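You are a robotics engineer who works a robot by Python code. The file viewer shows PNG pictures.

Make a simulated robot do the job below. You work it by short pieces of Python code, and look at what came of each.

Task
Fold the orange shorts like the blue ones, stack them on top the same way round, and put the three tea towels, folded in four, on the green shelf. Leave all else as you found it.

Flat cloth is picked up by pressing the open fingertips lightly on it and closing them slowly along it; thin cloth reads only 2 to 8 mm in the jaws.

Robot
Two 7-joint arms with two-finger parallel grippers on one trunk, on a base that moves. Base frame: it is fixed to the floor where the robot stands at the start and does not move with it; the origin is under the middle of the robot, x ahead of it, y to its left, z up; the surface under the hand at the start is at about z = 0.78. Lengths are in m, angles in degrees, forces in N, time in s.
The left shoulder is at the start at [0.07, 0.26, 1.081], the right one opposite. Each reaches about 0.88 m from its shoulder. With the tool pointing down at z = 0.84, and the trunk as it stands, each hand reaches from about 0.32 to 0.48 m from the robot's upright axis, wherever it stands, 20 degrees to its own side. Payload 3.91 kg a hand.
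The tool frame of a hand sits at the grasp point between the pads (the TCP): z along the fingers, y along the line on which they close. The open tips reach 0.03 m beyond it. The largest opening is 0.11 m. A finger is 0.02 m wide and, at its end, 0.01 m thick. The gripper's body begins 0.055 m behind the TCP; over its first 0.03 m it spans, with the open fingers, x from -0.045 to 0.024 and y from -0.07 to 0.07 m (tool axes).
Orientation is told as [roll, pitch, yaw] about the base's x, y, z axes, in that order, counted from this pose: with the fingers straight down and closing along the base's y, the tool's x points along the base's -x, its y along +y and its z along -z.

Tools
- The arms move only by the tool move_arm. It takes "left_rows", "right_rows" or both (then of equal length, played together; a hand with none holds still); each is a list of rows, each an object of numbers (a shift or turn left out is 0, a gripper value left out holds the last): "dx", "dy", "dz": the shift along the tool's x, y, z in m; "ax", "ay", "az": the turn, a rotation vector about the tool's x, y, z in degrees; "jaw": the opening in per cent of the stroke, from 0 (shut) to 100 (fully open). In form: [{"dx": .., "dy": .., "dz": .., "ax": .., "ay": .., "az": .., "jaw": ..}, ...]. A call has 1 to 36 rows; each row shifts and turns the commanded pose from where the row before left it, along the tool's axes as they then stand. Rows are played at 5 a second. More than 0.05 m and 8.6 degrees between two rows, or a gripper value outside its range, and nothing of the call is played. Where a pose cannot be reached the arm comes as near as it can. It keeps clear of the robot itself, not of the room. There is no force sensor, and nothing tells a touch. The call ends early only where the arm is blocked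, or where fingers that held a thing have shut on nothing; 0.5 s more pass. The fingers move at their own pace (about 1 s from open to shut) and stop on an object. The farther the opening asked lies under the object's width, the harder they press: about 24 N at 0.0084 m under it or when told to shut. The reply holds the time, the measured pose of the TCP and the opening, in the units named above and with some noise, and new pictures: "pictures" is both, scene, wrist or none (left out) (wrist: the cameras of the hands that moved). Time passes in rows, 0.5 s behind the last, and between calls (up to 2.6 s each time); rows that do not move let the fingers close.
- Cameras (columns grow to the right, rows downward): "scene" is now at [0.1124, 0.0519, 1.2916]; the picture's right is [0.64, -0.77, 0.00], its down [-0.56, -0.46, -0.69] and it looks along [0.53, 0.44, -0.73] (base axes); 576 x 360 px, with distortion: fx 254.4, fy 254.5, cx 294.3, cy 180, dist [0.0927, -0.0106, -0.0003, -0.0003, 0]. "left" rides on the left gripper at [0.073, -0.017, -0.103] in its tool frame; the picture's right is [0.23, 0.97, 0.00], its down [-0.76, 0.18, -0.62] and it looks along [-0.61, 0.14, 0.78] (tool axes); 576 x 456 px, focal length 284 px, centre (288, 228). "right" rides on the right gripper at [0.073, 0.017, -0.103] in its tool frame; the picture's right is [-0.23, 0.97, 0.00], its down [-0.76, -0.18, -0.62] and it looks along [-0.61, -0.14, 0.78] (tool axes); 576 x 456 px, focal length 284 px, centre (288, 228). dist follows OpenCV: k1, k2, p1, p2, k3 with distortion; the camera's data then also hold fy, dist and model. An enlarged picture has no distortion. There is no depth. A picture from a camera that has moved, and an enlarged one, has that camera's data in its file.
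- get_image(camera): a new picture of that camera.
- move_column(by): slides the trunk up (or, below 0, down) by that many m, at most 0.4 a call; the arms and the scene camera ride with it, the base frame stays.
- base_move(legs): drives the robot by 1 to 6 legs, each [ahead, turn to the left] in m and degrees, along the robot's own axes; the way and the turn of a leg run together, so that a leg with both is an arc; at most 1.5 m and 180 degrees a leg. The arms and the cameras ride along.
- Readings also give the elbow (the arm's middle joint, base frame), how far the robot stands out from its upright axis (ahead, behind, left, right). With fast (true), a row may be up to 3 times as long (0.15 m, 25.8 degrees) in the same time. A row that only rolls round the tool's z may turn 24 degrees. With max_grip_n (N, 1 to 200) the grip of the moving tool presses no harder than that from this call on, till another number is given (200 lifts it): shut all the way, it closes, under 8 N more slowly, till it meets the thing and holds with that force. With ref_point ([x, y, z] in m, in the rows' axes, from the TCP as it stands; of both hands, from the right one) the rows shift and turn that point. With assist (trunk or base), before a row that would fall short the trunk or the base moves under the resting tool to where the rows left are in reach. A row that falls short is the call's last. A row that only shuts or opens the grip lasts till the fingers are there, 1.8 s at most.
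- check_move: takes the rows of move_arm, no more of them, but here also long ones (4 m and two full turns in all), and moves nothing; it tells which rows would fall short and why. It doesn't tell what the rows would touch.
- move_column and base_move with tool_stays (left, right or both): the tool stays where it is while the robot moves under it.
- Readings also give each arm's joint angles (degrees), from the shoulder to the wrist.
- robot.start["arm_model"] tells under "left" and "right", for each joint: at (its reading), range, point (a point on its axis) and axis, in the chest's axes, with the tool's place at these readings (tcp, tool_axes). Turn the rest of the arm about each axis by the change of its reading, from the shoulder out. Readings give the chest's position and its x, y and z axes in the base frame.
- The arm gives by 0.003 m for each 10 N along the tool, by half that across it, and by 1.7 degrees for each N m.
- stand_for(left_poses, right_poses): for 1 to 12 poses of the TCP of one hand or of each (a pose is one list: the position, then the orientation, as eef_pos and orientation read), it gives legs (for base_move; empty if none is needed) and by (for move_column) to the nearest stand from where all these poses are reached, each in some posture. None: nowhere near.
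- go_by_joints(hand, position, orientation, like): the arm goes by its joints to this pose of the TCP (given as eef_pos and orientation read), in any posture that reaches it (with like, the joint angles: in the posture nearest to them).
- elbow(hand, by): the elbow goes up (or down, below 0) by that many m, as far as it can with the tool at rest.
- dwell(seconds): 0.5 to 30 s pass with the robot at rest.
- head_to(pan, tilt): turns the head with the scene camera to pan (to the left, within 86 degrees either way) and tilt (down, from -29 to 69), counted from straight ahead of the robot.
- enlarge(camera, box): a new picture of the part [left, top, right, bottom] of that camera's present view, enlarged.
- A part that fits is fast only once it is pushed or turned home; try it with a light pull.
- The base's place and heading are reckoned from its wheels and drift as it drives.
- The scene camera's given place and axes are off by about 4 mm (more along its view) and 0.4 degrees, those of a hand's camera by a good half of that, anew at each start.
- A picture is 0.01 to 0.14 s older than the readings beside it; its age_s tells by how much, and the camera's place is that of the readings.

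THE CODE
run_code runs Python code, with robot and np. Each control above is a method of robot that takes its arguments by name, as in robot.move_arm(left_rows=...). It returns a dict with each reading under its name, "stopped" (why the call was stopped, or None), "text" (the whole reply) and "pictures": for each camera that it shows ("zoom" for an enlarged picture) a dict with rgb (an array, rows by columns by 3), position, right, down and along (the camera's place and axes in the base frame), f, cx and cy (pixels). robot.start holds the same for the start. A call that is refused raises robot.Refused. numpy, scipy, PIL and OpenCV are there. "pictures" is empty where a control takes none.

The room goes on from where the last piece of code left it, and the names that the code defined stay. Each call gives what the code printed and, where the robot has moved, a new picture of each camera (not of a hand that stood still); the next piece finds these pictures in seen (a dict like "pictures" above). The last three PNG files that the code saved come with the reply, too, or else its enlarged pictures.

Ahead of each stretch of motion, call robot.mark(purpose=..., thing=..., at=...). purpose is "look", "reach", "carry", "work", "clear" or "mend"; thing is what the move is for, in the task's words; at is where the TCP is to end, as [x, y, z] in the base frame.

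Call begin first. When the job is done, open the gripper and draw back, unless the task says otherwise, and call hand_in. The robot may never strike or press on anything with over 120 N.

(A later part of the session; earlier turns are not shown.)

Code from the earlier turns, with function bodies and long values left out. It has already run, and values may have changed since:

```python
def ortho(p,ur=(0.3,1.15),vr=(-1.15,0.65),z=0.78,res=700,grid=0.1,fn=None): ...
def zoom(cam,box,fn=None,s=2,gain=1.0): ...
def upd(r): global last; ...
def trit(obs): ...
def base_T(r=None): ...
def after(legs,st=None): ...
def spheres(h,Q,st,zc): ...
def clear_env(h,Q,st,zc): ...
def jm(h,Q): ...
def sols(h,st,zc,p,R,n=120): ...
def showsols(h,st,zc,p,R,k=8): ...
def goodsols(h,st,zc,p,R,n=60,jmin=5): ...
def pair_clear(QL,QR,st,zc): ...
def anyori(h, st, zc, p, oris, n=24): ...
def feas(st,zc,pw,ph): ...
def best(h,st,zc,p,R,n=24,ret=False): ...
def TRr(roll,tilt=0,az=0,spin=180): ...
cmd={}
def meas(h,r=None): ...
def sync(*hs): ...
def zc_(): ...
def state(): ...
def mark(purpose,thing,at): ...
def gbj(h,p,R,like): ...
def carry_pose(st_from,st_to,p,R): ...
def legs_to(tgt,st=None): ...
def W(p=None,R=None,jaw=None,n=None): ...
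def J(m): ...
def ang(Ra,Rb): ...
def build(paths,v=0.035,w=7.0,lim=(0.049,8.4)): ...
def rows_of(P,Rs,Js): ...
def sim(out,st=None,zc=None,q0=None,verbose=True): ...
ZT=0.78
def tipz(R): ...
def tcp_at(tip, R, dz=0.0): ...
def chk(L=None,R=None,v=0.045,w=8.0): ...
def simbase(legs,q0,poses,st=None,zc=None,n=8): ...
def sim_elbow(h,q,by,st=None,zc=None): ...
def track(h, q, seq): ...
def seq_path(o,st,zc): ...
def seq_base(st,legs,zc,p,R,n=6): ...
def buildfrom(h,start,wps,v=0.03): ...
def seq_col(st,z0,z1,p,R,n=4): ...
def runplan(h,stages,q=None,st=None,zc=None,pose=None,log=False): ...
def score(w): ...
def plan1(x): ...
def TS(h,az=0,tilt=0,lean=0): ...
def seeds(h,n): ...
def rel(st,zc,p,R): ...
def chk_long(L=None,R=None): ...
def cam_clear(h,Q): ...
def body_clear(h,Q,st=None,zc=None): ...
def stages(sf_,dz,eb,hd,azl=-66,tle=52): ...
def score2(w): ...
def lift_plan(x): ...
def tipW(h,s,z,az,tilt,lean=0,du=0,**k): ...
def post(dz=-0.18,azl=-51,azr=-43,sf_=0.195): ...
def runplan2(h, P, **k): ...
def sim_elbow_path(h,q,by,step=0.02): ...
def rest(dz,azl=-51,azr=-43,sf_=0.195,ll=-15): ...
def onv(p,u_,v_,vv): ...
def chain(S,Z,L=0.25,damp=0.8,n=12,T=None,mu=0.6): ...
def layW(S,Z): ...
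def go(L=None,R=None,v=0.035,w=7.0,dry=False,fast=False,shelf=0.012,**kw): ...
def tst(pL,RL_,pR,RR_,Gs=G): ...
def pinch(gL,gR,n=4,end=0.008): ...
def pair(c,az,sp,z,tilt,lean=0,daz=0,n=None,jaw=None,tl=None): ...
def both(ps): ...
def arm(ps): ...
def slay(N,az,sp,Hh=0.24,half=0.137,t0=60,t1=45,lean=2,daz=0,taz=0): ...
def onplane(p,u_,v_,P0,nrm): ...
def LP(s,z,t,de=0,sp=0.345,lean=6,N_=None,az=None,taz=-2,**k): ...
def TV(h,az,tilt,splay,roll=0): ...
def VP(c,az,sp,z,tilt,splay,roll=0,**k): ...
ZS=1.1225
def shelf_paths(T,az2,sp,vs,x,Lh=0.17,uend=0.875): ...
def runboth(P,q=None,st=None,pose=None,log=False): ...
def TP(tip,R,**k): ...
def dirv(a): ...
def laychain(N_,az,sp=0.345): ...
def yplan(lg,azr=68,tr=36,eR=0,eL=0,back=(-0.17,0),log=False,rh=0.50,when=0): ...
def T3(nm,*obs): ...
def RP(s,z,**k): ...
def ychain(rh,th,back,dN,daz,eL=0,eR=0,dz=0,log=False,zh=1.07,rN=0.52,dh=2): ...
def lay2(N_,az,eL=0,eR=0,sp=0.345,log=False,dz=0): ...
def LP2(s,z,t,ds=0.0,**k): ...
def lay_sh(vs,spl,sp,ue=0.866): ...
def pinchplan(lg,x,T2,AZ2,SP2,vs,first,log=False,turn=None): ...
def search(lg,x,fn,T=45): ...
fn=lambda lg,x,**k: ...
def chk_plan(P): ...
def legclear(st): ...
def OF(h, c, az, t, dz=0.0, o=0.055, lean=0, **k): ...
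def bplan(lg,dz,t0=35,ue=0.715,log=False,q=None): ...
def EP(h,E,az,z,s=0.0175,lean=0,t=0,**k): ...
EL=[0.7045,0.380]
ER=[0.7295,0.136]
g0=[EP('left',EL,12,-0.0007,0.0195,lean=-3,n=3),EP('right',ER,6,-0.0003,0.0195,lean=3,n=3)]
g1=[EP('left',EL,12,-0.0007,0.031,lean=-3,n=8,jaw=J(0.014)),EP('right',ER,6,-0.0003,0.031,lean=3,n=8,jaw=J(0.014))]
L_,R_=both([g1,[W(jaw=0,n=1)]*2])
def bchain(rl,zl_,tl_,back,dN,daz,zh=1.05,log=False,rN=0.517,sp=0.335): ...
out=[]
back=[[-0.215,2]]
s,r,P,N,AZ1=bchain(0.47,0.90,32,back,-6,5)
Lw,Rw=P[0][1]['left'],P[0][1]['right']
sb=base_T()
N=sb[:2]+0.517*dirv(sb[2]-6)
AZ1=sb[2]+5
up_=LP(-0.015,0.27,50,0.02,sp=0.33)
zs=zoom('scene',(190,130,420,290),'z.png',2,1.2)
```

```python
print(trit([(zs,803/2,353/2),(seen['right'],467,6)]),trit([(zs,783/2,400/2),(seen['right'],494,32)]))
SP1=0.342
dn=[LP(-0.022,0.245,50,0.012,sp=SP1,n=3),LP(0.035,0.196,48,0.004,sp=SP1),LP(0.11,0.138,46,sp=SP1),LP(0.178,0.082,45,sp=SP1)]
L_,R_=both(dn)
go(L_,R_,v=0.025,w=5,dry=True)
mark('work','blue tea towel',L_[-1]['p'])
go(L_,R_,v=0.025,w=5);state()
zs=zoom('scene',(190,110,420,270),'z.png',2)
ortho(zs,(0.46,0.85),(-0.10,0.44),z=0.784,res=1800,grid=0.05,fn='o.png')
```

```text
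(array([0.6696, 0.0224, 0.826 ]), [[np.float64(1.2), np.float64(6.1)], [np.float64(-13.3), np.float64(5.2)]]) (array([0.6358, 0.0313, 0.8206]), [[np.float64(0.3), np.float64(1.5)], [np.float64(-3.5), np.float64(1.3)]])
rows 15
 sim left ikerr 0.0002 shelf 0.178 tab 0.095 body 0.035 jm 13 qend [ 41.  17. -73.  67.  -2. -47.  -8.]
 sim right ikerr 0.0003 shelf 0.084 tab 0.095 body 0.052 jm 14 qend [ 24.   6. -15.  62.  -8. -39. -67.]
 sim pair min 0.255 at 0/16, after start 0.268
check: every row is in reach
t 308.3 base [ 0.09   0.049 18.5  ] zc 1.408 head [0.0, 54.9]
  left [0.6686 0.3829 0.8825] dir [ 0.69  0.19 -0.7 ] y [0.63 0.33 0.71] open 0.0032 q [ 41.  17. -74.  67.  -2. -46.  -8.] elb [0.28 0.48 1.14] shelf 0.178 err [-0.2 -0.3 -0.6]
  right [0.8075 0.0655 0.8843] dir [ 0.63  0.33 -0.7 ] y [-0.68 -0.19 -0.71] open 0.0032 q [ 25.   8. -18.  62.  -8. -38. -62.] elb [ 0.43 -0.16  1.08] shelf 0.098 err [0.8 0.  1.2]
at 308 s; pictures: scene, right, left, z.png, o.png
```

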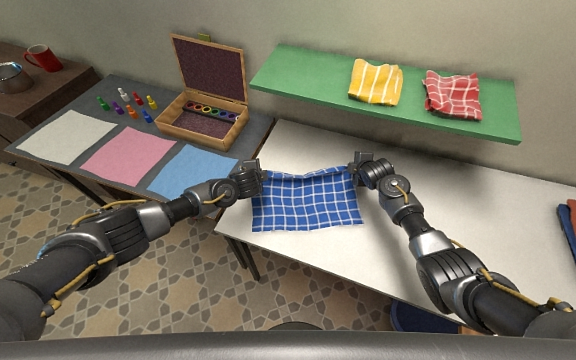

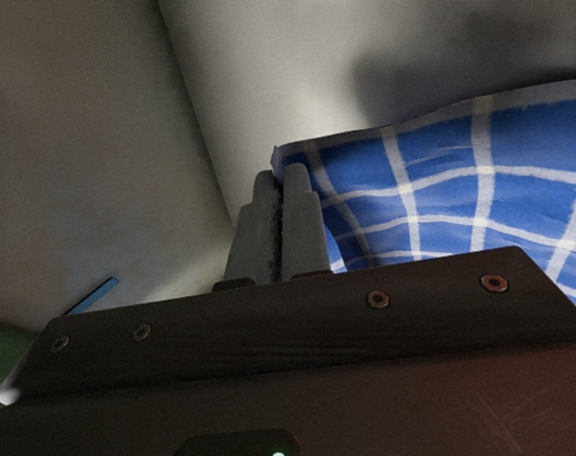

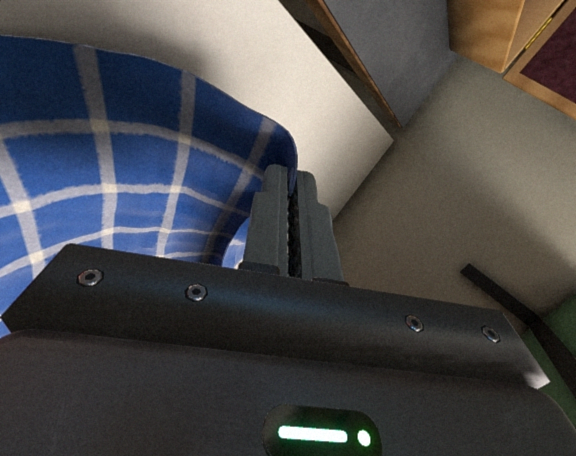

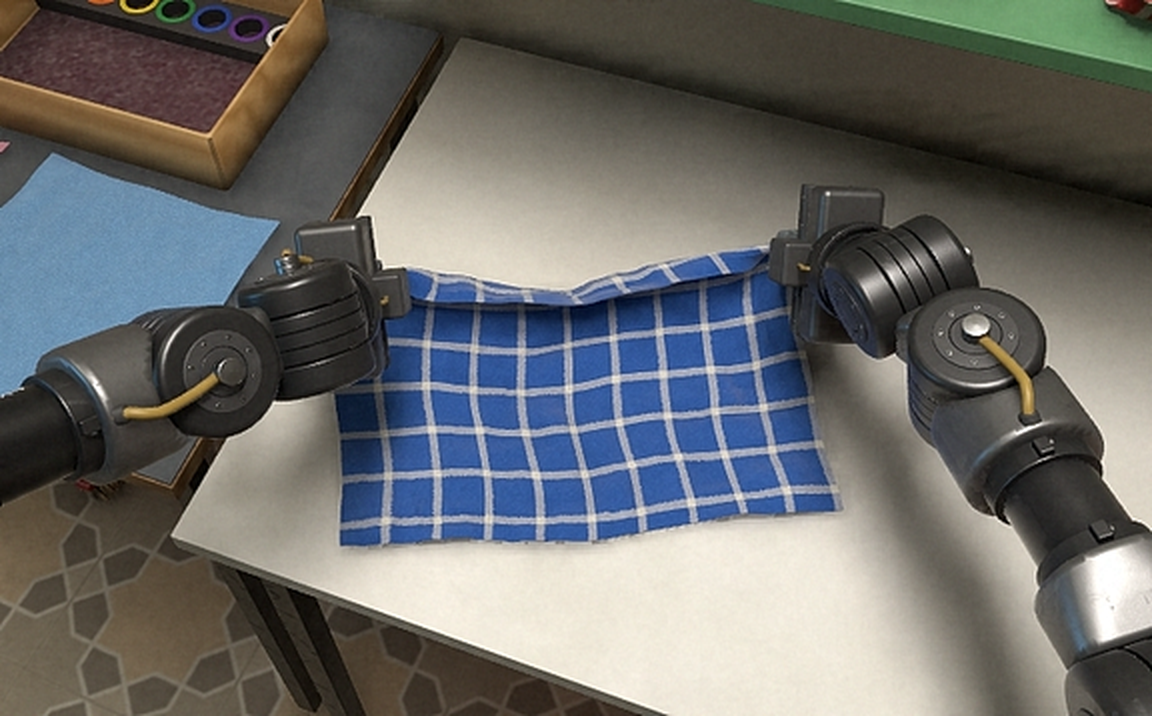

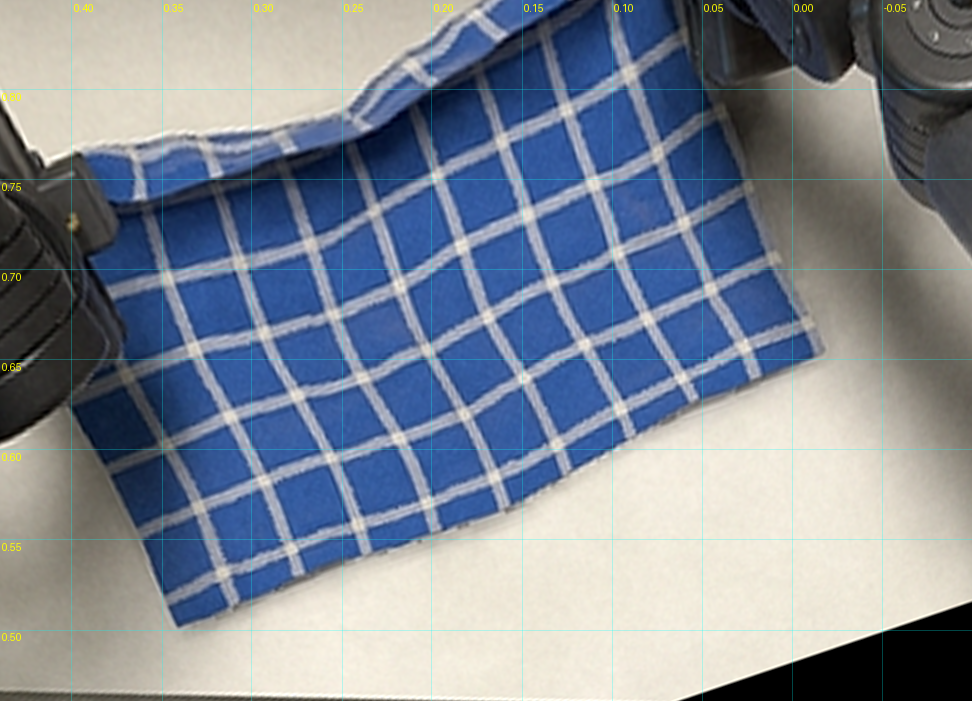

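```python
N=np.array([0.577,0.1625]);AZ1=22.7;SP1=0.345
bk=[LP2(0.125,0.08,42),LP2(0.065,0.054,40),LP2(0.018,0.018,44)]
L_,R_=both(bk);go(L_,R_,v=0.022,w=5,dry=True)
mark('work','blue tea towel',L_[-1]['p']);go(L_,R_,v=0.022,w=5);state()
zs=zoom('scene',(200,150,400,280),'z.png',2)
ortho(zs,(0.46,0.85),(-0.10,0.44),z=0.79,res=1800,grid=0.05,fn='o.png')
```

```text
rows 10
 sim left ikerr 0.0003 shelf 0.178 tab 0.033 body 0.052 jm 41 qend [ 32.  24. -96.  85.  28. -56. -13.]
 sim right ikerr 0.0000 shelf 0.098 tab 0.033 body 0.053 jm 31 qend [ -1.  14. -22.  86.   1. -37. -63.]
 sim pair min 0.270 at 0/11, after start 0.274
check: every row is in reach
t 311.5 base [ 0.09   0.049 18.5  ] zc 1.408 head [0.0, 54.9]
  left [0.5059 0.3225 0.8193] dir [ 0.68  0.18 -0.71] y [0.64 0.33 0.69] open 0.0032 q [ 31.  24. -95.  85.  29. -56. -15.] elb [0.2  0.49 1.1 ] shelf 0.348 err [-0.8 -0.8 -0.2]
  right [0.641  0.0008 0.8208] dir [ 0.62  0.32 -0.72] y [-0.7  -0.18 -0.69] open 0.0032 q [ -1.  14. -22.  86.   1. -38. -63.] elb [ 0.28 -0.24  1.04] shelf 0.240 err [-0.5 -0.1  1.3]
at 311 s; pictures: scene, right, left, z.png, o.png
```

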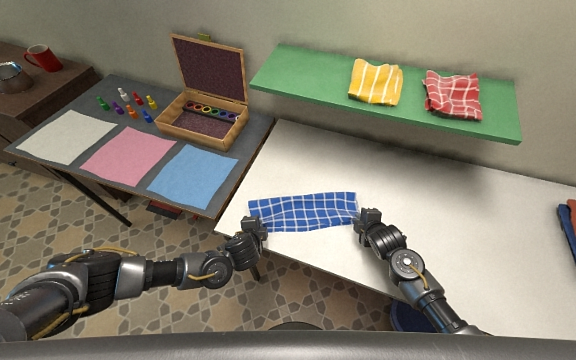

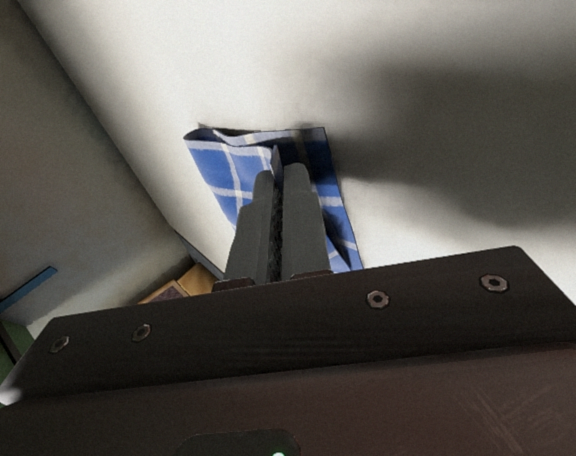

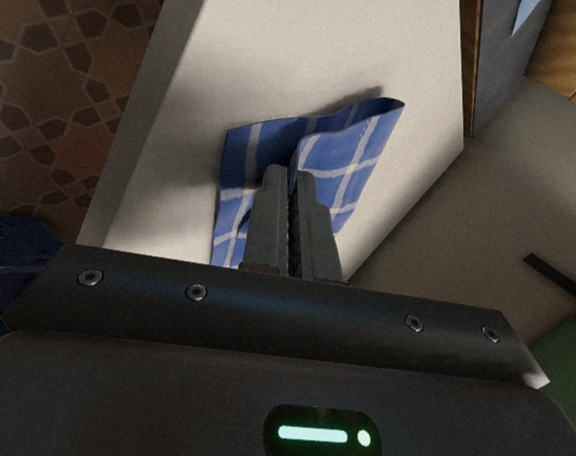

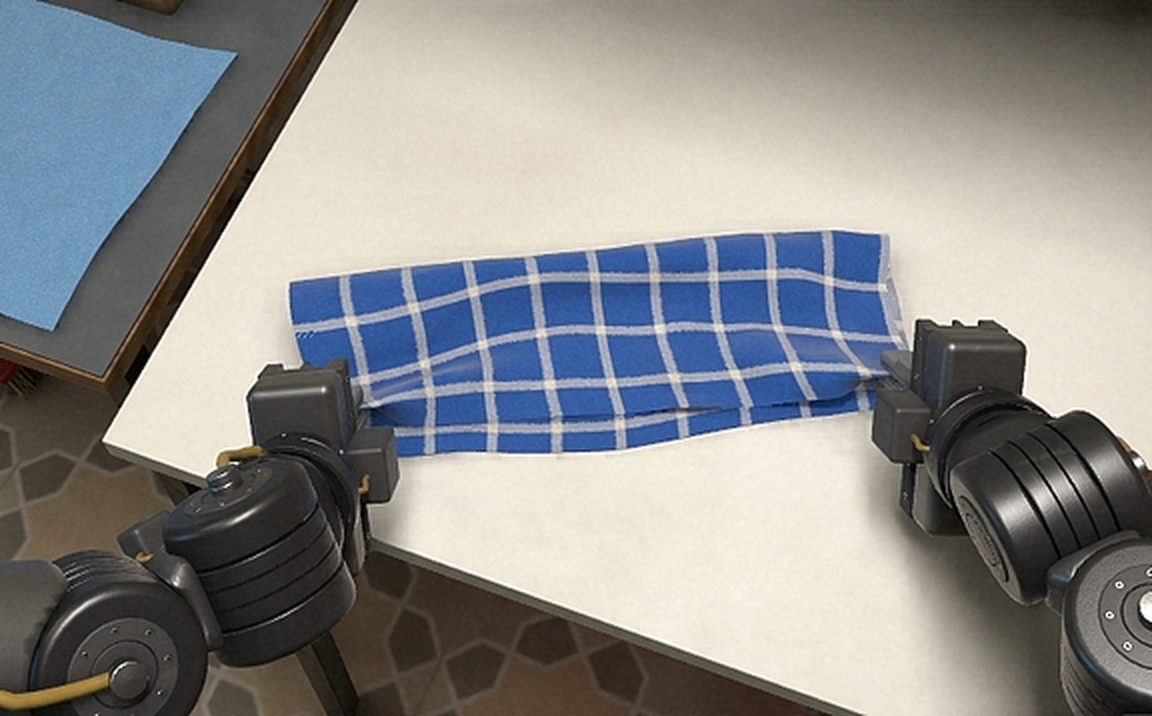

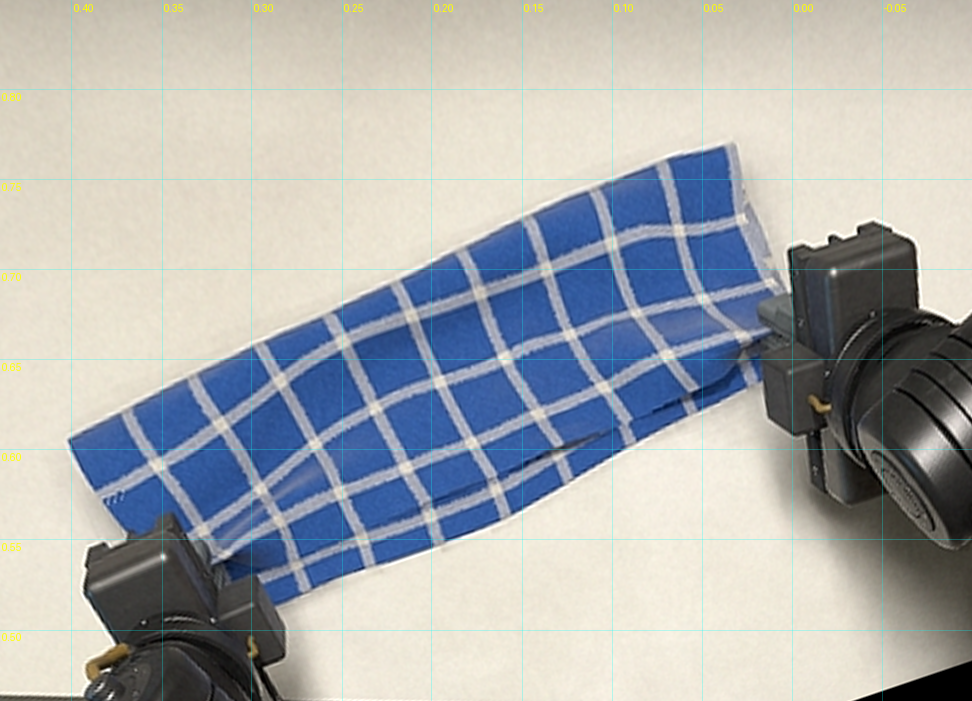

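```python
rel_=[LP2(0.008,0.016,44,0.001,n=2),LP2(0.008,0.020,44,0.001,jaw=J(0.022),n=2),LP2(0.008,0.020,44,0.001,n=1),LP2(-0.025,0.05,42,0.001,n=2)]
def shelfplan(st,T2,AZ2,SP2,vs,turn,azt=-14,tl=-0.017,rt=0.60,roll=17.3,spl=17.5,midv=-0.012,midu=0.85):
    T=np.array(T2);hd=st[2];top=st[:2]+rt*dirv(hd)+tl*dirv(hd+90);m=T+(top-T)*0.45+0.011*dirv(hd)
    pre=VP(T,AZ2,SP2,0.885,6,spl,roll);grip=VP(T,AZ2,SP2,ZT+0.005,0,spl,roll)
    for w in grip: w['p'][2]=ZT+tipz(w['R'])-0.0002
    lift=[VP(T,AZ2+7.3,SP2,0.87,8,spl,roll),VP(m,hd-20,SP2,1.06,37,spl+3,roll/2),VP(top,hd+azt,SP2,ZS+0.20,84,spl+5)]
    fwd=[VP([midu,vs+midv],0,SP2,ZS+0.218,82,spl+2),VP([1.038,vs],0,SP2,ZS+0.21,78.5,spl,n=8)]
    return pre,grip,lift,fwd,lay_sh(vs,spl,SP2,0.864)
def bluepinch(lg,turn,T2,AZ2,SP2,vs,first,log=False,**k):
    st=after(lg);pre,grip,lift,fwd,lay=shelfplan(st,T2,AZ2,SP2,vs,turn,**k)
    toP=[W(*rel(st,zc_(),w['p'],w['R']),jaw=J(0.072)) for w in pre]
    P=[arm(first+[toP]),('ride',lg),arm([grip]),arm(lift)]+([('ride',[[0,turn]])] if turn else [])+[arm(fwd),arm(lay)]
    r=runboth(P,log=log);return min(score2(r['left'][0]),score2(r['right'][0])),r,P
T2=[0.630,0.187];AZ2=-66.7;SP2=0.095;vs=0.275
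for lg in([[0.063,-14]],[[0.075,-14]],[[0.063,-11]]):
  for turn in(0,6,11):
    s,r,P=bluepinch(lg,turn,T2,AZ2,SP2,vs,rel_);print(lg,turn,round(s,1),r['left'][0].round(3),r['right'][0].round(3),r['right'][1].round(),chk_plan(P)[:130])
```

```text
[[0.063, -14]] 0 5.1 [0.    0.033 0.05  5.058 0.031] [0.001 0.033 0.011 3.    0.031] [ 50.  -7. -54.  73.   4. -64. -38.] every row is in reach
[[0.063, -14]] 6 5.1 [0.    0.033 0.05  5.058 0.031] [0.    0.033 0.011 3.    0.031] [ 46.  -2. -50.  81.  12. -68. -46.] every row is in reach
[[0.063, -14]] 11 -257.4 [0.094 0.007 0.05  3.    0.031] [0.    0.033 0.011 3.    0.031] [ 44.   4. -49.  87.  15. -71. -47.] every row is in reach
[[0.075, -14]] 0 -2.0 [0.    0.033 0.05  3.907 0.031] [0.    0.033 0.003 3.    0.031] [ 47.  -8. -53.  76.   9. -66. -45.] every row is in reach
[[0.075, -14]] 6 -2.0 [0.    0.033 0.05  3.907 0.031] [0.    0.033 0.003 3.    0.031] [ 45.  -1. -52.  84.  14. -70. -47.] every row is in reach
[[0.075, -14]] 11 -2.0 [0.    0.033 0.05  3.907 0.031] [0.    0.033 0.003 3.    0.031] [ 43.   4. -51.  89.  19. -73. -49.] every row is in reach
[[0.063, -11]] 0 4.3 [0.    0.033 0.05  5.619 0.031] [0.    0.033 0.01  3.    0.031] [ 47.  -5. -51.  77.   9. -66. -45.] every row is in reach
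[[0.063, -11]] 6 4.3 [0.    0.033 0.05  5.619 0.031] [0.    0.033 0.01  3.    0.031] [ 45.   2. -49.  85.  13. -70. -46.] every row is in reach
[[0.063, -11]] 11 -129.0 [0.051 0.033 0.05  5.619 0.031] [0.    0.033 0.01  3.    0.031] [ 43.   7. -48.  91.  17. -73. -48.] left hand would fall short: row 11 (row 11: the arm is stretched; short by 0.011 m and 0.0 degrees; another posture of the arm rea
at 311 s; pictures: scene
```

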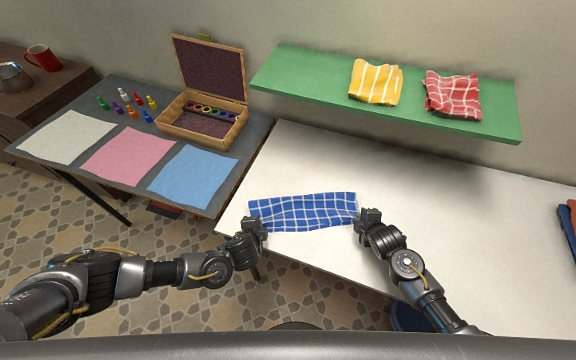

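```python
s,r,P=bluepinch([[0.063,-14]],0,T2,AZ2,SP2,vs,rel_,log=True)
for lg in([[0.05,-16]],[[0.04,-14]],[[0.05,-18]],[[0.035,-17]]):
  for turn in(0,7):
    s,r,P=bluepinch(lg,turn,T2,AZ2,SP2,vs,rel_);print(lg,turn,round(s,1),r['left'][0].round(3),r['right'][0].round(3),r['right'][1].round(),chk_plan(P)[:130])
```

```text
left arm [ 0.09  0.05 18.5 ] 1.41 [0.    0.192 0.05  5.058 0.031] [ 55.  13. -69.  68. -79. -33. -28.] elb [0.35 0.47 1.2 ]
    left ride [0.15 0.06 4.5 ] 1.41 [0.    0.079 0.053 5.058 0.175] [ 55.  13. -69.  68. -79. -33. -28.] elb [0.51 0.41 1.2 ]
    left arm [0.15 0.06 4.5 ] 1.41 [ 0.     0.074  0.053 10.158  0.075] [ 51.   2. -78.  37. -62. -29. -48.] elb [0.5  0.33 1.18]
    left arm [0.15 0.06 4.5 ] 1.41 [0.    0.079 0.051 6.769 0.104] [ 44.  21. -34. 123. -35. -51. -22.] elb [0.46 0.47 1.17]
    left arm [0.15 0.06 4.5 ] 1.41 [ 0.     0.157  0.053 21.981  0.086] [ 69.  17. -33.  54. -29. -20. -40.] elb [0.54 0.45 1.3 ]
    left arm [0.15 0.06 4.5 ] 1.41 [ 0.     0.033  0.053 35.225  0.096] [ 44.  29. -29.  91. -49. -39. -14.] elb [0.44 0.52 1.19]
    right arm [ 0.09  0.05 18.5 ] 1.41 [0.    0.243 0.011 3.    0.031] [ -1. -20. -48.  87.  61. -51. -39.] elb [ 0.21 -0.03  1.06]
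    right ride [0.15 0.06 4.5 ] 1.41 [0.    0.256 0.029 3.    0.143] [ -1. -20. -48.  87.  61. -51. -39.] elb [ 0.25 -0.04  1.06]
    right arm [0.15 0.06 4.5 ] 1.41 [0.    0.27  0.032 4.485 0.046] [ -2. -18. -36.  72.  31. -40. -15.] elb [ 0.24 -0.06  1.05]
    right arm [0.15 0.06 4.5 ] 1.41 [0.    0.141 0.031 3.    0.074] [ 116.    9. -144.  130.   42.  -96.   14.] elb [ 0.59 -0.21  1.55]
    right arm [0.15 0.06 4.5 ] 1.41 [0.001 0.157 0.034 3.    0.087] [ 81. -20. -52.  19.   3. -25. -37.] elb [ 0.57 -0.01  1.37]
    right arm [0.15 0.06 4.5 ] 1.41 [0.    0.033 0.051 5.984 0.096] [ 50.  -7. -54.  73.   4. -64. -38.] elb [ 0.53 -0.1   1.18]
[[0.05, -16]] 0 -40.3 [0.    0.033 0.05  5.221 0.031] [0.022 0.033 0.019 3.    0.031] [ 65.  -6. -71.  65. -20. -57.   2.] right hand would fall short: row 11, 12 (row 11: joint 2 at its end (1 is at the shoulder); short by 0.022 m and 0.0 degrees; anot
[[0.05, -16]] 7 9.0 [0.    0.033 0.05  5.221 0.031] [0.    0.033 0.019 3.    0.031] [ 48.  -3. -50.  76.   7. -65. -42.] every row is in reach
[[0.04, -14]] 0 -36.5 [0.    0.033 0.05  7.216 0.031] [0.02  0.033 0.026 3.    0.031] [ 62.  -4. -66.  66. -16. -58.  -7.] right hand would fall short: row 11, 12 (row 11: joint 2 at its end (1 is at the shoulder); short by 0.022 m and 0.0 degrees; anot
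[[0.04, -14]] 7 -248.5 [0.091 0.008 0.05  3.    0.031] [0.    0.033 0.026 3.    0.031] [ 49.  -0. -50.  76.   3. -66. -37.] every row is in reach
[[0.05, -18]] 0 -73.4 [0.    0.033 0.05  4.251 0.031] [0.033 0.033 0.016 3.    0.031] [ 67.  -9. -74.  61. -21. -54.   4.] right hand would fall short: row 11, 12 (row 11: joint 2 at its end (1 is at the shoulder); short by 0.034 m and 1.0 degrees; anot
[[0.05, -18]] 7 8.8 [0.    0.033 0.05  4.251 0.031] [0.    0.033 0.016 3.    0.031] [ 49.  -6. -51.  73.   5. -64. -41.] every row is in reach
[[0.035, -17]] 0 -96.6 [0.    0.033 0.05  6.171 0.031] [0.041 0.033 0.026 3.    0.031] [ 67.  -9. -73.  58. -20. -52.   2.] right hand would fall short: row 11, 12 (row 11: joint 2 at its end (1 is at the shoulder); short by 0.044 m and 1.0 degrees; anot
[[0.035, -17]] 7 -4.5 [0.    0.033 0.05  6.171 0.031] [0.01  0.033 0.026 3.    0.031] [ 51.  -5. -50.  71.   3. -62. -38.] right hand would fall short: row 11 (row 11: the arm is stretched; short by 0.008 m and 0.0 degrees; another posture of the arm re
at 311 s; pictures: scene
```

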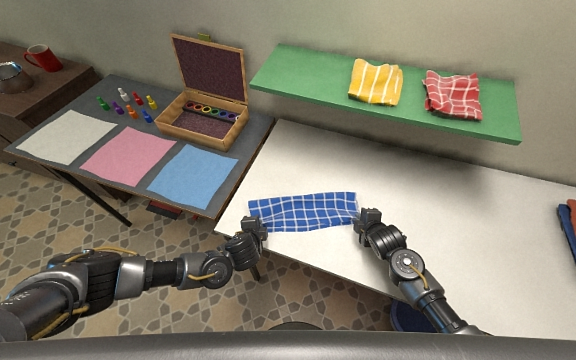

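```python
lgC=[[0.063,-14]]
s,r,P=bluepinch(lgC,6,T2,AZ2,SP2,vs,rel_)
Lw,Rw=P[0][1]['left'],P[0][1]['right']
mark('clear','blue tea towel',Lw[3]['p'])
go(Lw,Rw,v=0.035,w=8,dry=True)
go(Lw,Rw,v=0.035,w=8);state()
mark('reach','blue tea towel',P[2][1]['left'][0]['p'])
r=runboth([('ride',lgC)],log=True)
assert min(r['left'][0][1],r['right'][0][1])>0.025
r=upd(robot.base_move(legs=lgC));sync();state()
pl_=robot.get_image(camera='left')['pictures']['left'];pr_=robot.get_image(camera='right')['pictures']['right'];sc=r['pictures']['scene']
for p_,n_ in((pr_,'a.png'),(pl_,'b.png'),(sc,'c.png')): ortho(p_,(0.47,0.82),(-0.06,0.44),z=0.784,res=1600,grid=0.05,fn=n_)
```

```text
rows 18
 sim left ikerr 0.0002 shelf 0.192 tab 0.031 body 0.050 jm 5 qend [ 55.  13. -69.  67. -79. -33. -29.]
 sim right ikerr 0.0001 shelf 0.240 tab 0.031 body 0.011 jm 3 qend [ -1. -20. -48.  87.  61. -51. -39.]
 sim pair min 0.078 at 18/19, after start 0.078
check: every row is in reach
t 317.7 base [ 0.09   0.049 18.5  ] zc 1.408 head [0.0, 54.9]
  left [0.5593 0.3176 0.9146] dir [ 0.06 -0.08 -0.99] y [ 0.6  -0.79  0.1 ] open 0.0724 q [ 60.  14. -82.  70. -73. -24. -23.] elb [0.36 0.48 1.23] shelf 0.191 err [-0.7 -0.1 -0.2]
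  right [0.47   0.25   0.9106] dir [ 0.51  0.28 -0.82] y [-0.6   0.79 -0.11] open 0.0722 q [ 16.  -6. -76.  86.  64. -70.  -8.] elb [ 0.32 -0.07  1.05] shelf 0.337 err [-1.1  0.7  1.1]
    left ride [0.15 0.06 4.5 ] 1.41 [ 0.     0.079  0.053 10.938  0.175] [ 60.  14. -82.  70. -73. -24. -23.] elb [0.52 0.42 1.23]
    right ride [0.15 0.06 4.5 ] 1.41 [ 0.     0.256  0.038 17.225  0.143] [ 16.  -6. -75.  86.  63. -70.  -8.] elb [ 0.35 -0.12  1.05]
t 320.2 base [0.15  0.061 5.1  ] zc 1.408 head [0.0, 54.9]
  left [0.6712 0.2103 0.9141] dir [ 0.04 -0.1  -0.99] y [ 0.4  -0.91  0.1 ] open 0.0724 q [ 60.  14. -82.  70. -73. -25. -23.] elb [0.52 0.42 1.23] shelf 0.083 err [0. 0. 0.]
  right [0.5696 0.1655 0.91  ] dir [ 0.56  0.15 -0.82] y [-0.4   0.91 -0.11] open 0.0722 q [ 19.  -4. -79.  86.  62. -73.  -2.] elb [ 0.36 -0.12  1.06] shelf 0.256 err [0. 0. 0.]
at 320 s; pictures: scene, right, left, a.png, b.png, c.png
```

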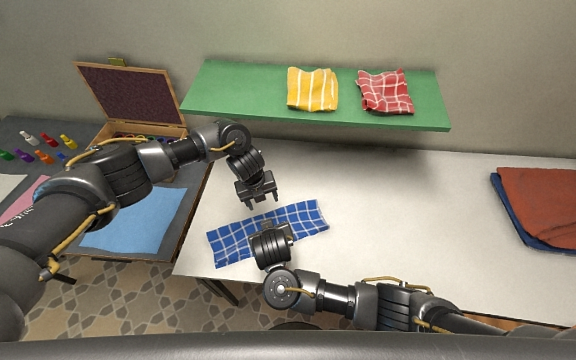

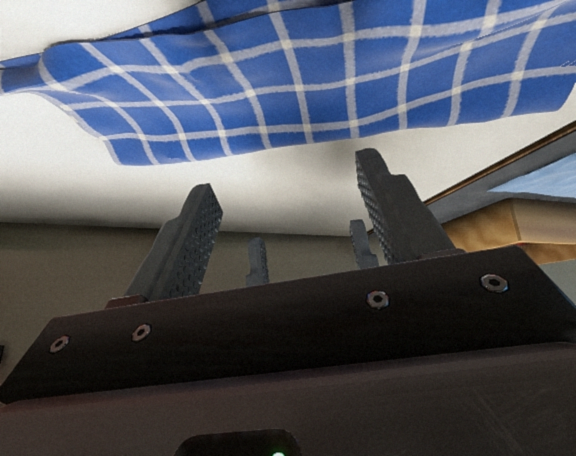

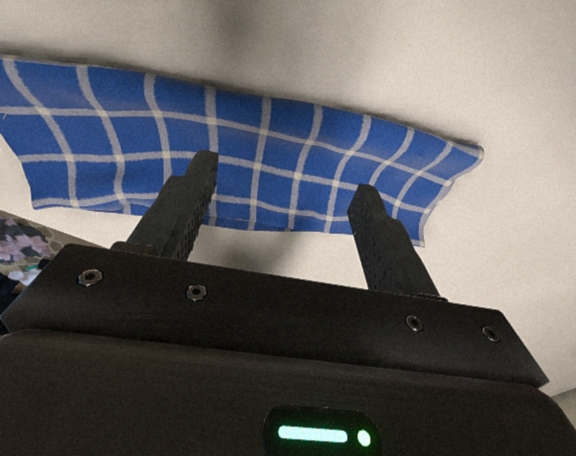

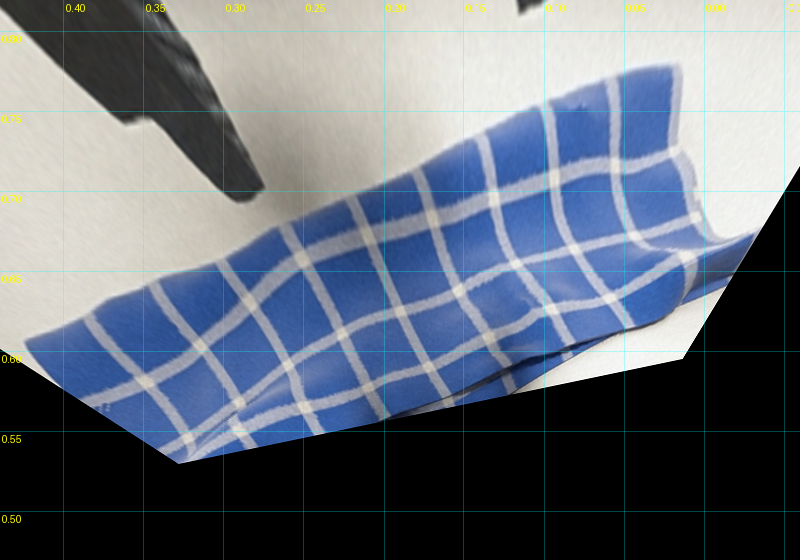

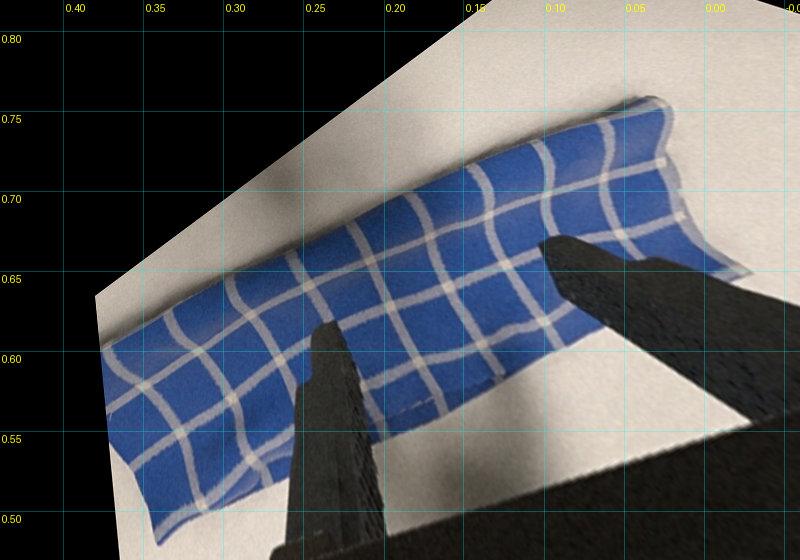

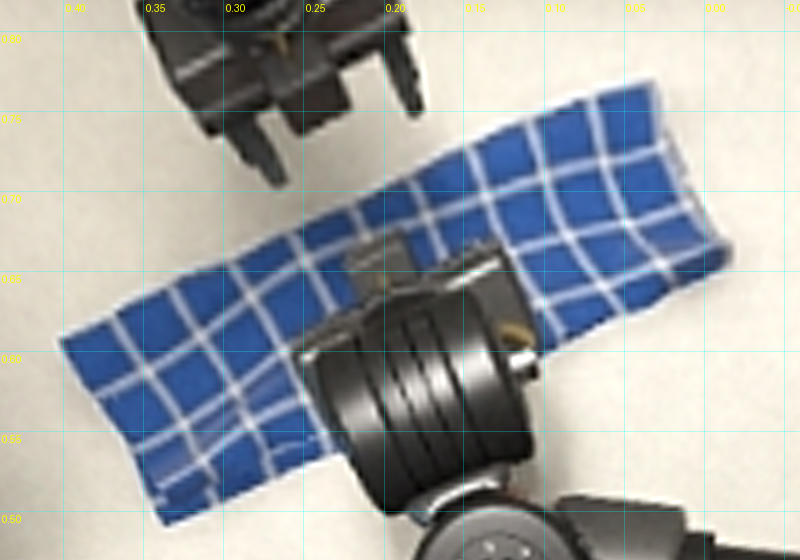

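```python
T2=[0.6315,0.189];AZ2=-65.3;SP2=0.092;spl=17.5
st=base_T();pre,grip,lift,fwd,lay=shelfplan(st,T2,AZ2,SP2,vs,0)
for turn in(None,[[0.0,6]],[[0.02,6]]):
    P=[arm([grip]),arm(lift)]+([('ride',turn)] if turn else [])+[arm(fwd),arm(lay)]
    c=chk_plan(P);r=runboth(P);print(turn,c,r['left'][0].round(3),r['right'][0].round(3))
assert 'every row is in reach' in c
ab=[W(w['p']+[0,0,0.02],w['R']) for w in grip]
mark('reach','blue tea towel',grip[0]['p'])
go([ab[0],W(grip[0]['p'],grip[0]['R'],n=2)],[ab[1],W(grip[1]['p'],grip[1]['R'],n=2)],v=0.03);state()
```

```text
None every row is in reach [ 0.     0.033  0.052 13.815  0.075] [0.    0.033 0.029 4.896 0.046]
[[0.0, 6]] every row is in reach [ 0.     0.033  0.052 13.815  0.075] [ 0.     0.033  0.029 13.68   0.046]
[[0.02, 6]] every row is in reach [ 0.     0.033  0.052 13.815  0.075] [ 0.     0.033  0.029 13.68   0.046]
t 321.6 base [0.15  0.061 5.1  ] zc 1.408 head [0.0, 54.9]
  left [0.6717 0.2088 0.8115] dir [-0. -0. -1.] y [ 0.42 -0.91  0.  ] open 0.0724 q [ 55.   2. -90.  39. -61. -20. -38.] elb [0.51 0.33 1.19] shelf 0.080 err [-1.7  0.5  1.7]
  right [0.5729 0.1635 0.8127] dir [ 0.52  0.24 -0.82] y [-0.42  0.91  0.  ] open 0.0722 q [  8.  -6. -57.  73.  28. -50.  12.] elb [ 0.3  -0.12  1.04] shelf 0.304 err [-1.3  0.9  2.6]
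at 322 s; pictures: scene, right, left
```

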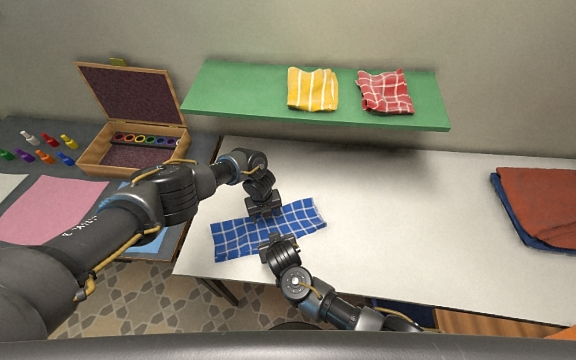

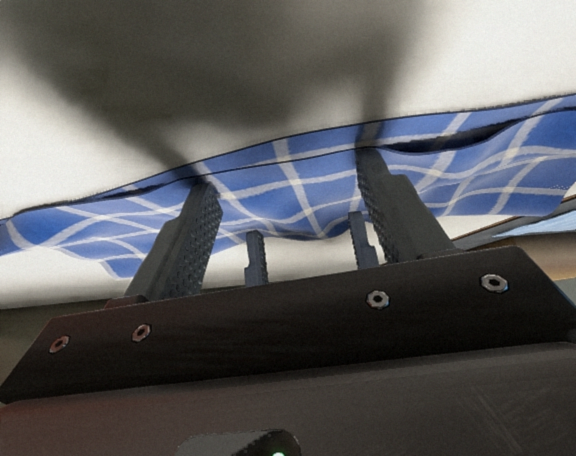

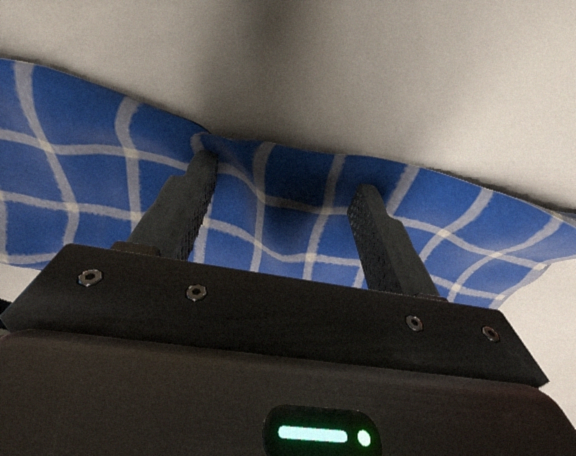

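```python
mark('work','blue tea towel',grip[0]['p'])
cl=[W(jaw=J(0.016),n=9),W(jaw=0,n=1)]
go(cl,cl);state()
```

```text
t 330.4 base [0.15  0.061 5.1  ] zc 1.408 head [0.0, 54.9]
  left [0.6715 0.2087 0.8119] dir [ 0. -0. -1.] y [ 0.42 -0.91  0.01] open 0.0087 q [ 55.   2. -90.  40. -61. -21. -38.] elb [0.51 0.34 1.19] shelf 0.081 err [-1.8  0.4  2.1]
  right [0.5734 0.1636 0.813 ] dir [ 0.52  0.25 -0.82] y [-0.42  0.91  0.  ] open 0.0068 q [  8.  -6. -57.  73.  28. -50.  12.] elb [ 0.3  -0.12  1.04] shelf 0.304 err [-0.8  0.9  2.9]
at 330 s; pictures: scene, right, left
```

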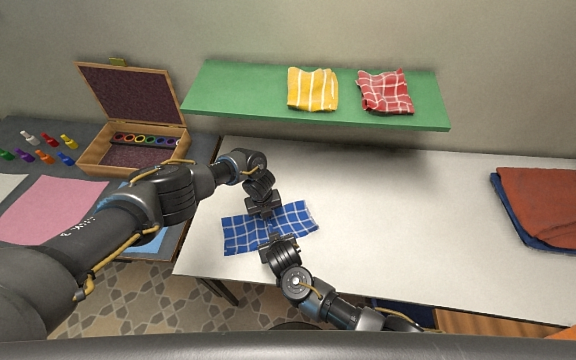

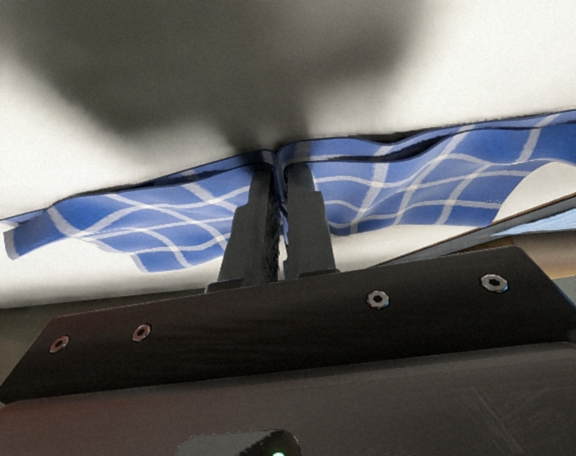

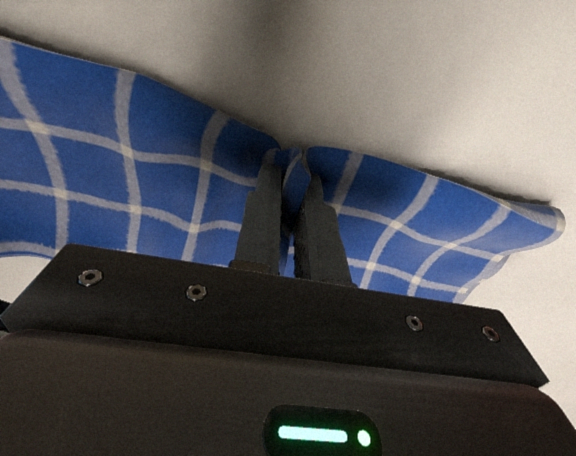

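```python
mark('carry','blue tea towel',lift[-1][0]['p'])
l0=[W(w['p']+[0,0,0.005],w['R'],n=3) for w in grip]
L_,R_=both([l0]+lift)
go(L_,R_,v=0.03,w=6,dry=True)
go(L_,R_,v=0.03,w=6);state()
r=upd(robot.head_to(pan=0,tilt=32))
z=zoom('scene',(200,140,400,290),'z.png',2)
for turn in(None,[[0.0,6]],[[0.02,7]]):
    P=([('ride',turn)] if turn else [])+[arm(fwd),arm(lay)]
    c=chk_plan(P);r=runboth(P);print(turn,c,r['left'][0].round(3),r['right'][0].round(3))
```

```text
rows 24
 sim left ikerr 0.0001 shelf 0.078 tab 0.075 body 0.052 jm 13 qend [ 51.  28. -47. 123. -24. -50. -18.]
 sim right ikerr 0.0002 shelf 0.139 tab 0.046 body 0.028 jm 14 qend [  93.   25. -106.  130.   -2.  -96.   18.]
 sim pair min 0.072 at 10/25, after start 0.072
check: every row is in reach
t 335.7 base [0.15  0.061 5.1  ] zc 1.407 head [0.0, 54.9]
  left [0.7288 0.1568 1.3276] dir [ 0.85 -0.52 -0.1 ] y [ 0.11 -0.02  0.99] open 0.0042 q [ 51.  28. -47. 124. -25. -51. -17.] elb [0.46 0.51 1.21] shelf 0.203 err [-2.  -1.3  2.2]
  right [0.7102 0.047  1.3265] dir [ 0.96  0.25 -0.09] y [-0.1   0.01 -0.99] open 0.0046 q [  91.   25. -103.  131.   -5.  -96.   18.] elb [ 0.61 -0.29  1.41] shelf 0.219 err [-2.8  2.5  1.1]
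None every row is in reach [ 0.     0.033  0.053 22.021  0.086] [0.    0.033 0.029 4.766 0.086]
[[0.0, 6]] every row is in reach [ 0.     0.033  0.053 20.593  0.086] [ 0.     0.033  0.027 13.69   0.086]
[[0.02, 7]] every row is in reach [ 0.     0.033  0.053 20.593  0.086] [ 0.     0.033  0.027 13.69   0.086]
at 337 s; pictures: scene, right, left, z.png
```

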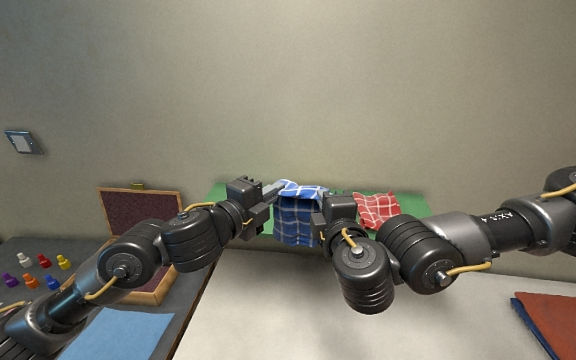

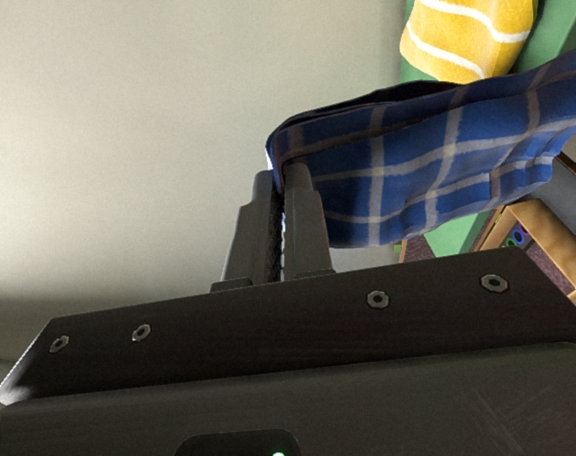

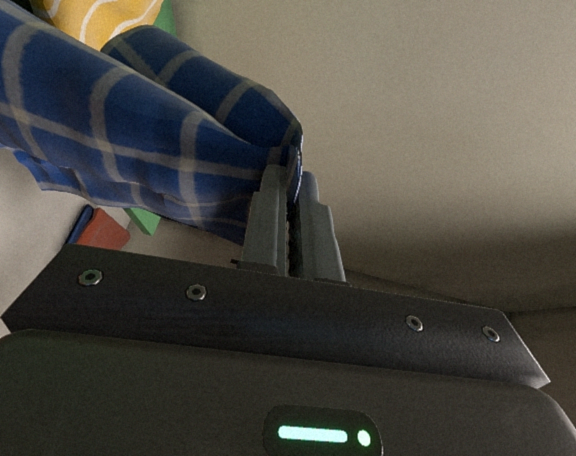

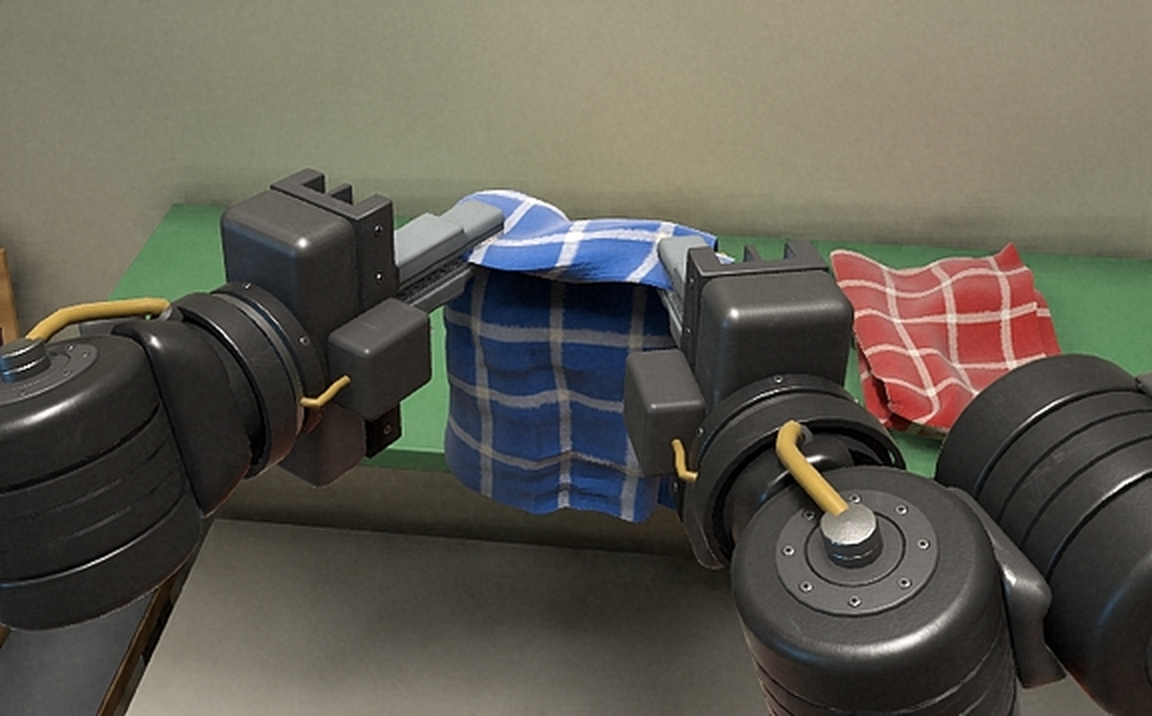

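```python
mark('carry','blue tea towel',lay[-1][0]['p'])
r=upd(robot.base_move(legs=[[0.012,7]]));sync();state()
vs=0.28
fwd=[VP([0.815,vs-0.012],0,SP2,ZS+0.222,82,spl+2),VP([1.036,vs],0,SP2,ZS+0.21,78.5,spl,n=9)]
lay=lay_sh(vs,spl,SP2,0.864)
L_,R_=both(fwd+lay)
go(L_,R_,v=0.026,w=5,dry=True)
go(L_[:2],R_[:2],v=0.026,w=5)
go(L_[2:],R_[2:],v=0.025,w=5);state()
z=zoom('scene',(200,150,420,280),'z.png',2)
ortho(z,(0.78,1.12),(-0.03,0.47),z=ZS+0.008,res=1800,grid=0.05,fn='o.png')
```

```text
t 339.0 base [ 0.163  0.063 11.6  ] zc 1.407 head [0.0, 31.9]
  left [0.7246 0.2258 1.328 ] dir [ 0.9  -0.41 -0.1 ] y [ 0.11 -0.01  0.99] open 0.0042 q [ 51.  28. -47. 124. -25. -51. -17.] elb [0.42 0.54 1.21] shelf 0.206 err [0. 0. 0.]
  right [0.7195 0.1145 1.3266] dir [ 0.93  0.36 -0.09] y [-0.1   0.   -0.99] open 0.0046 q [  91.   25. -103.  130.   -5.  -96.   18.] elb [ 0.66 -0.23  1.41] shelf 0.209 err [0. 0. 0.]
rows 25
 sim left ikerr 0.0001 shelf 0.034 tab 0.088 body 0.053 jm 20 qend [ 54.  27. -47.  86. -42. -33. -10.]
 sim right ikerr 0.0001 shelf 0.034 tab 0.088 body 0.027 jm 13 qend [ 57.   6. -64.  83. -18. -70.  -2.]
 sim pair min 0.076 at 25/26, after start 0.076
check: every row is in reach
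t 345.7 base [ 0.163  0.063 11.6  ] zc 1.407 head [0.0, 31.9]
  left [0.8412 0.3359 1.1545] dir [ 0.79 -0.31 -0.53] y [0.56 0.   0.83] open 0.0042 q [ 54.  27. -48.  85. -42. -32. -10.] elb [0.44 0.54 1.22] shelf 0.039 err [1.  0.9 0. ]
  right [0.8398 0.2278 1.1548] dir [ 0.79  0.31 -0.53] y [-0.56 -0.01 -0.83] open 0.0046 q [ 57.   6. -63.  83. -17. -70.  -4.] elb [ 0.6  -0.12  1.21] shelf 0.041 err [-0.5  2.9  0.3]
at 346 s; pictures: scene, right, left, z.png, o.png
```

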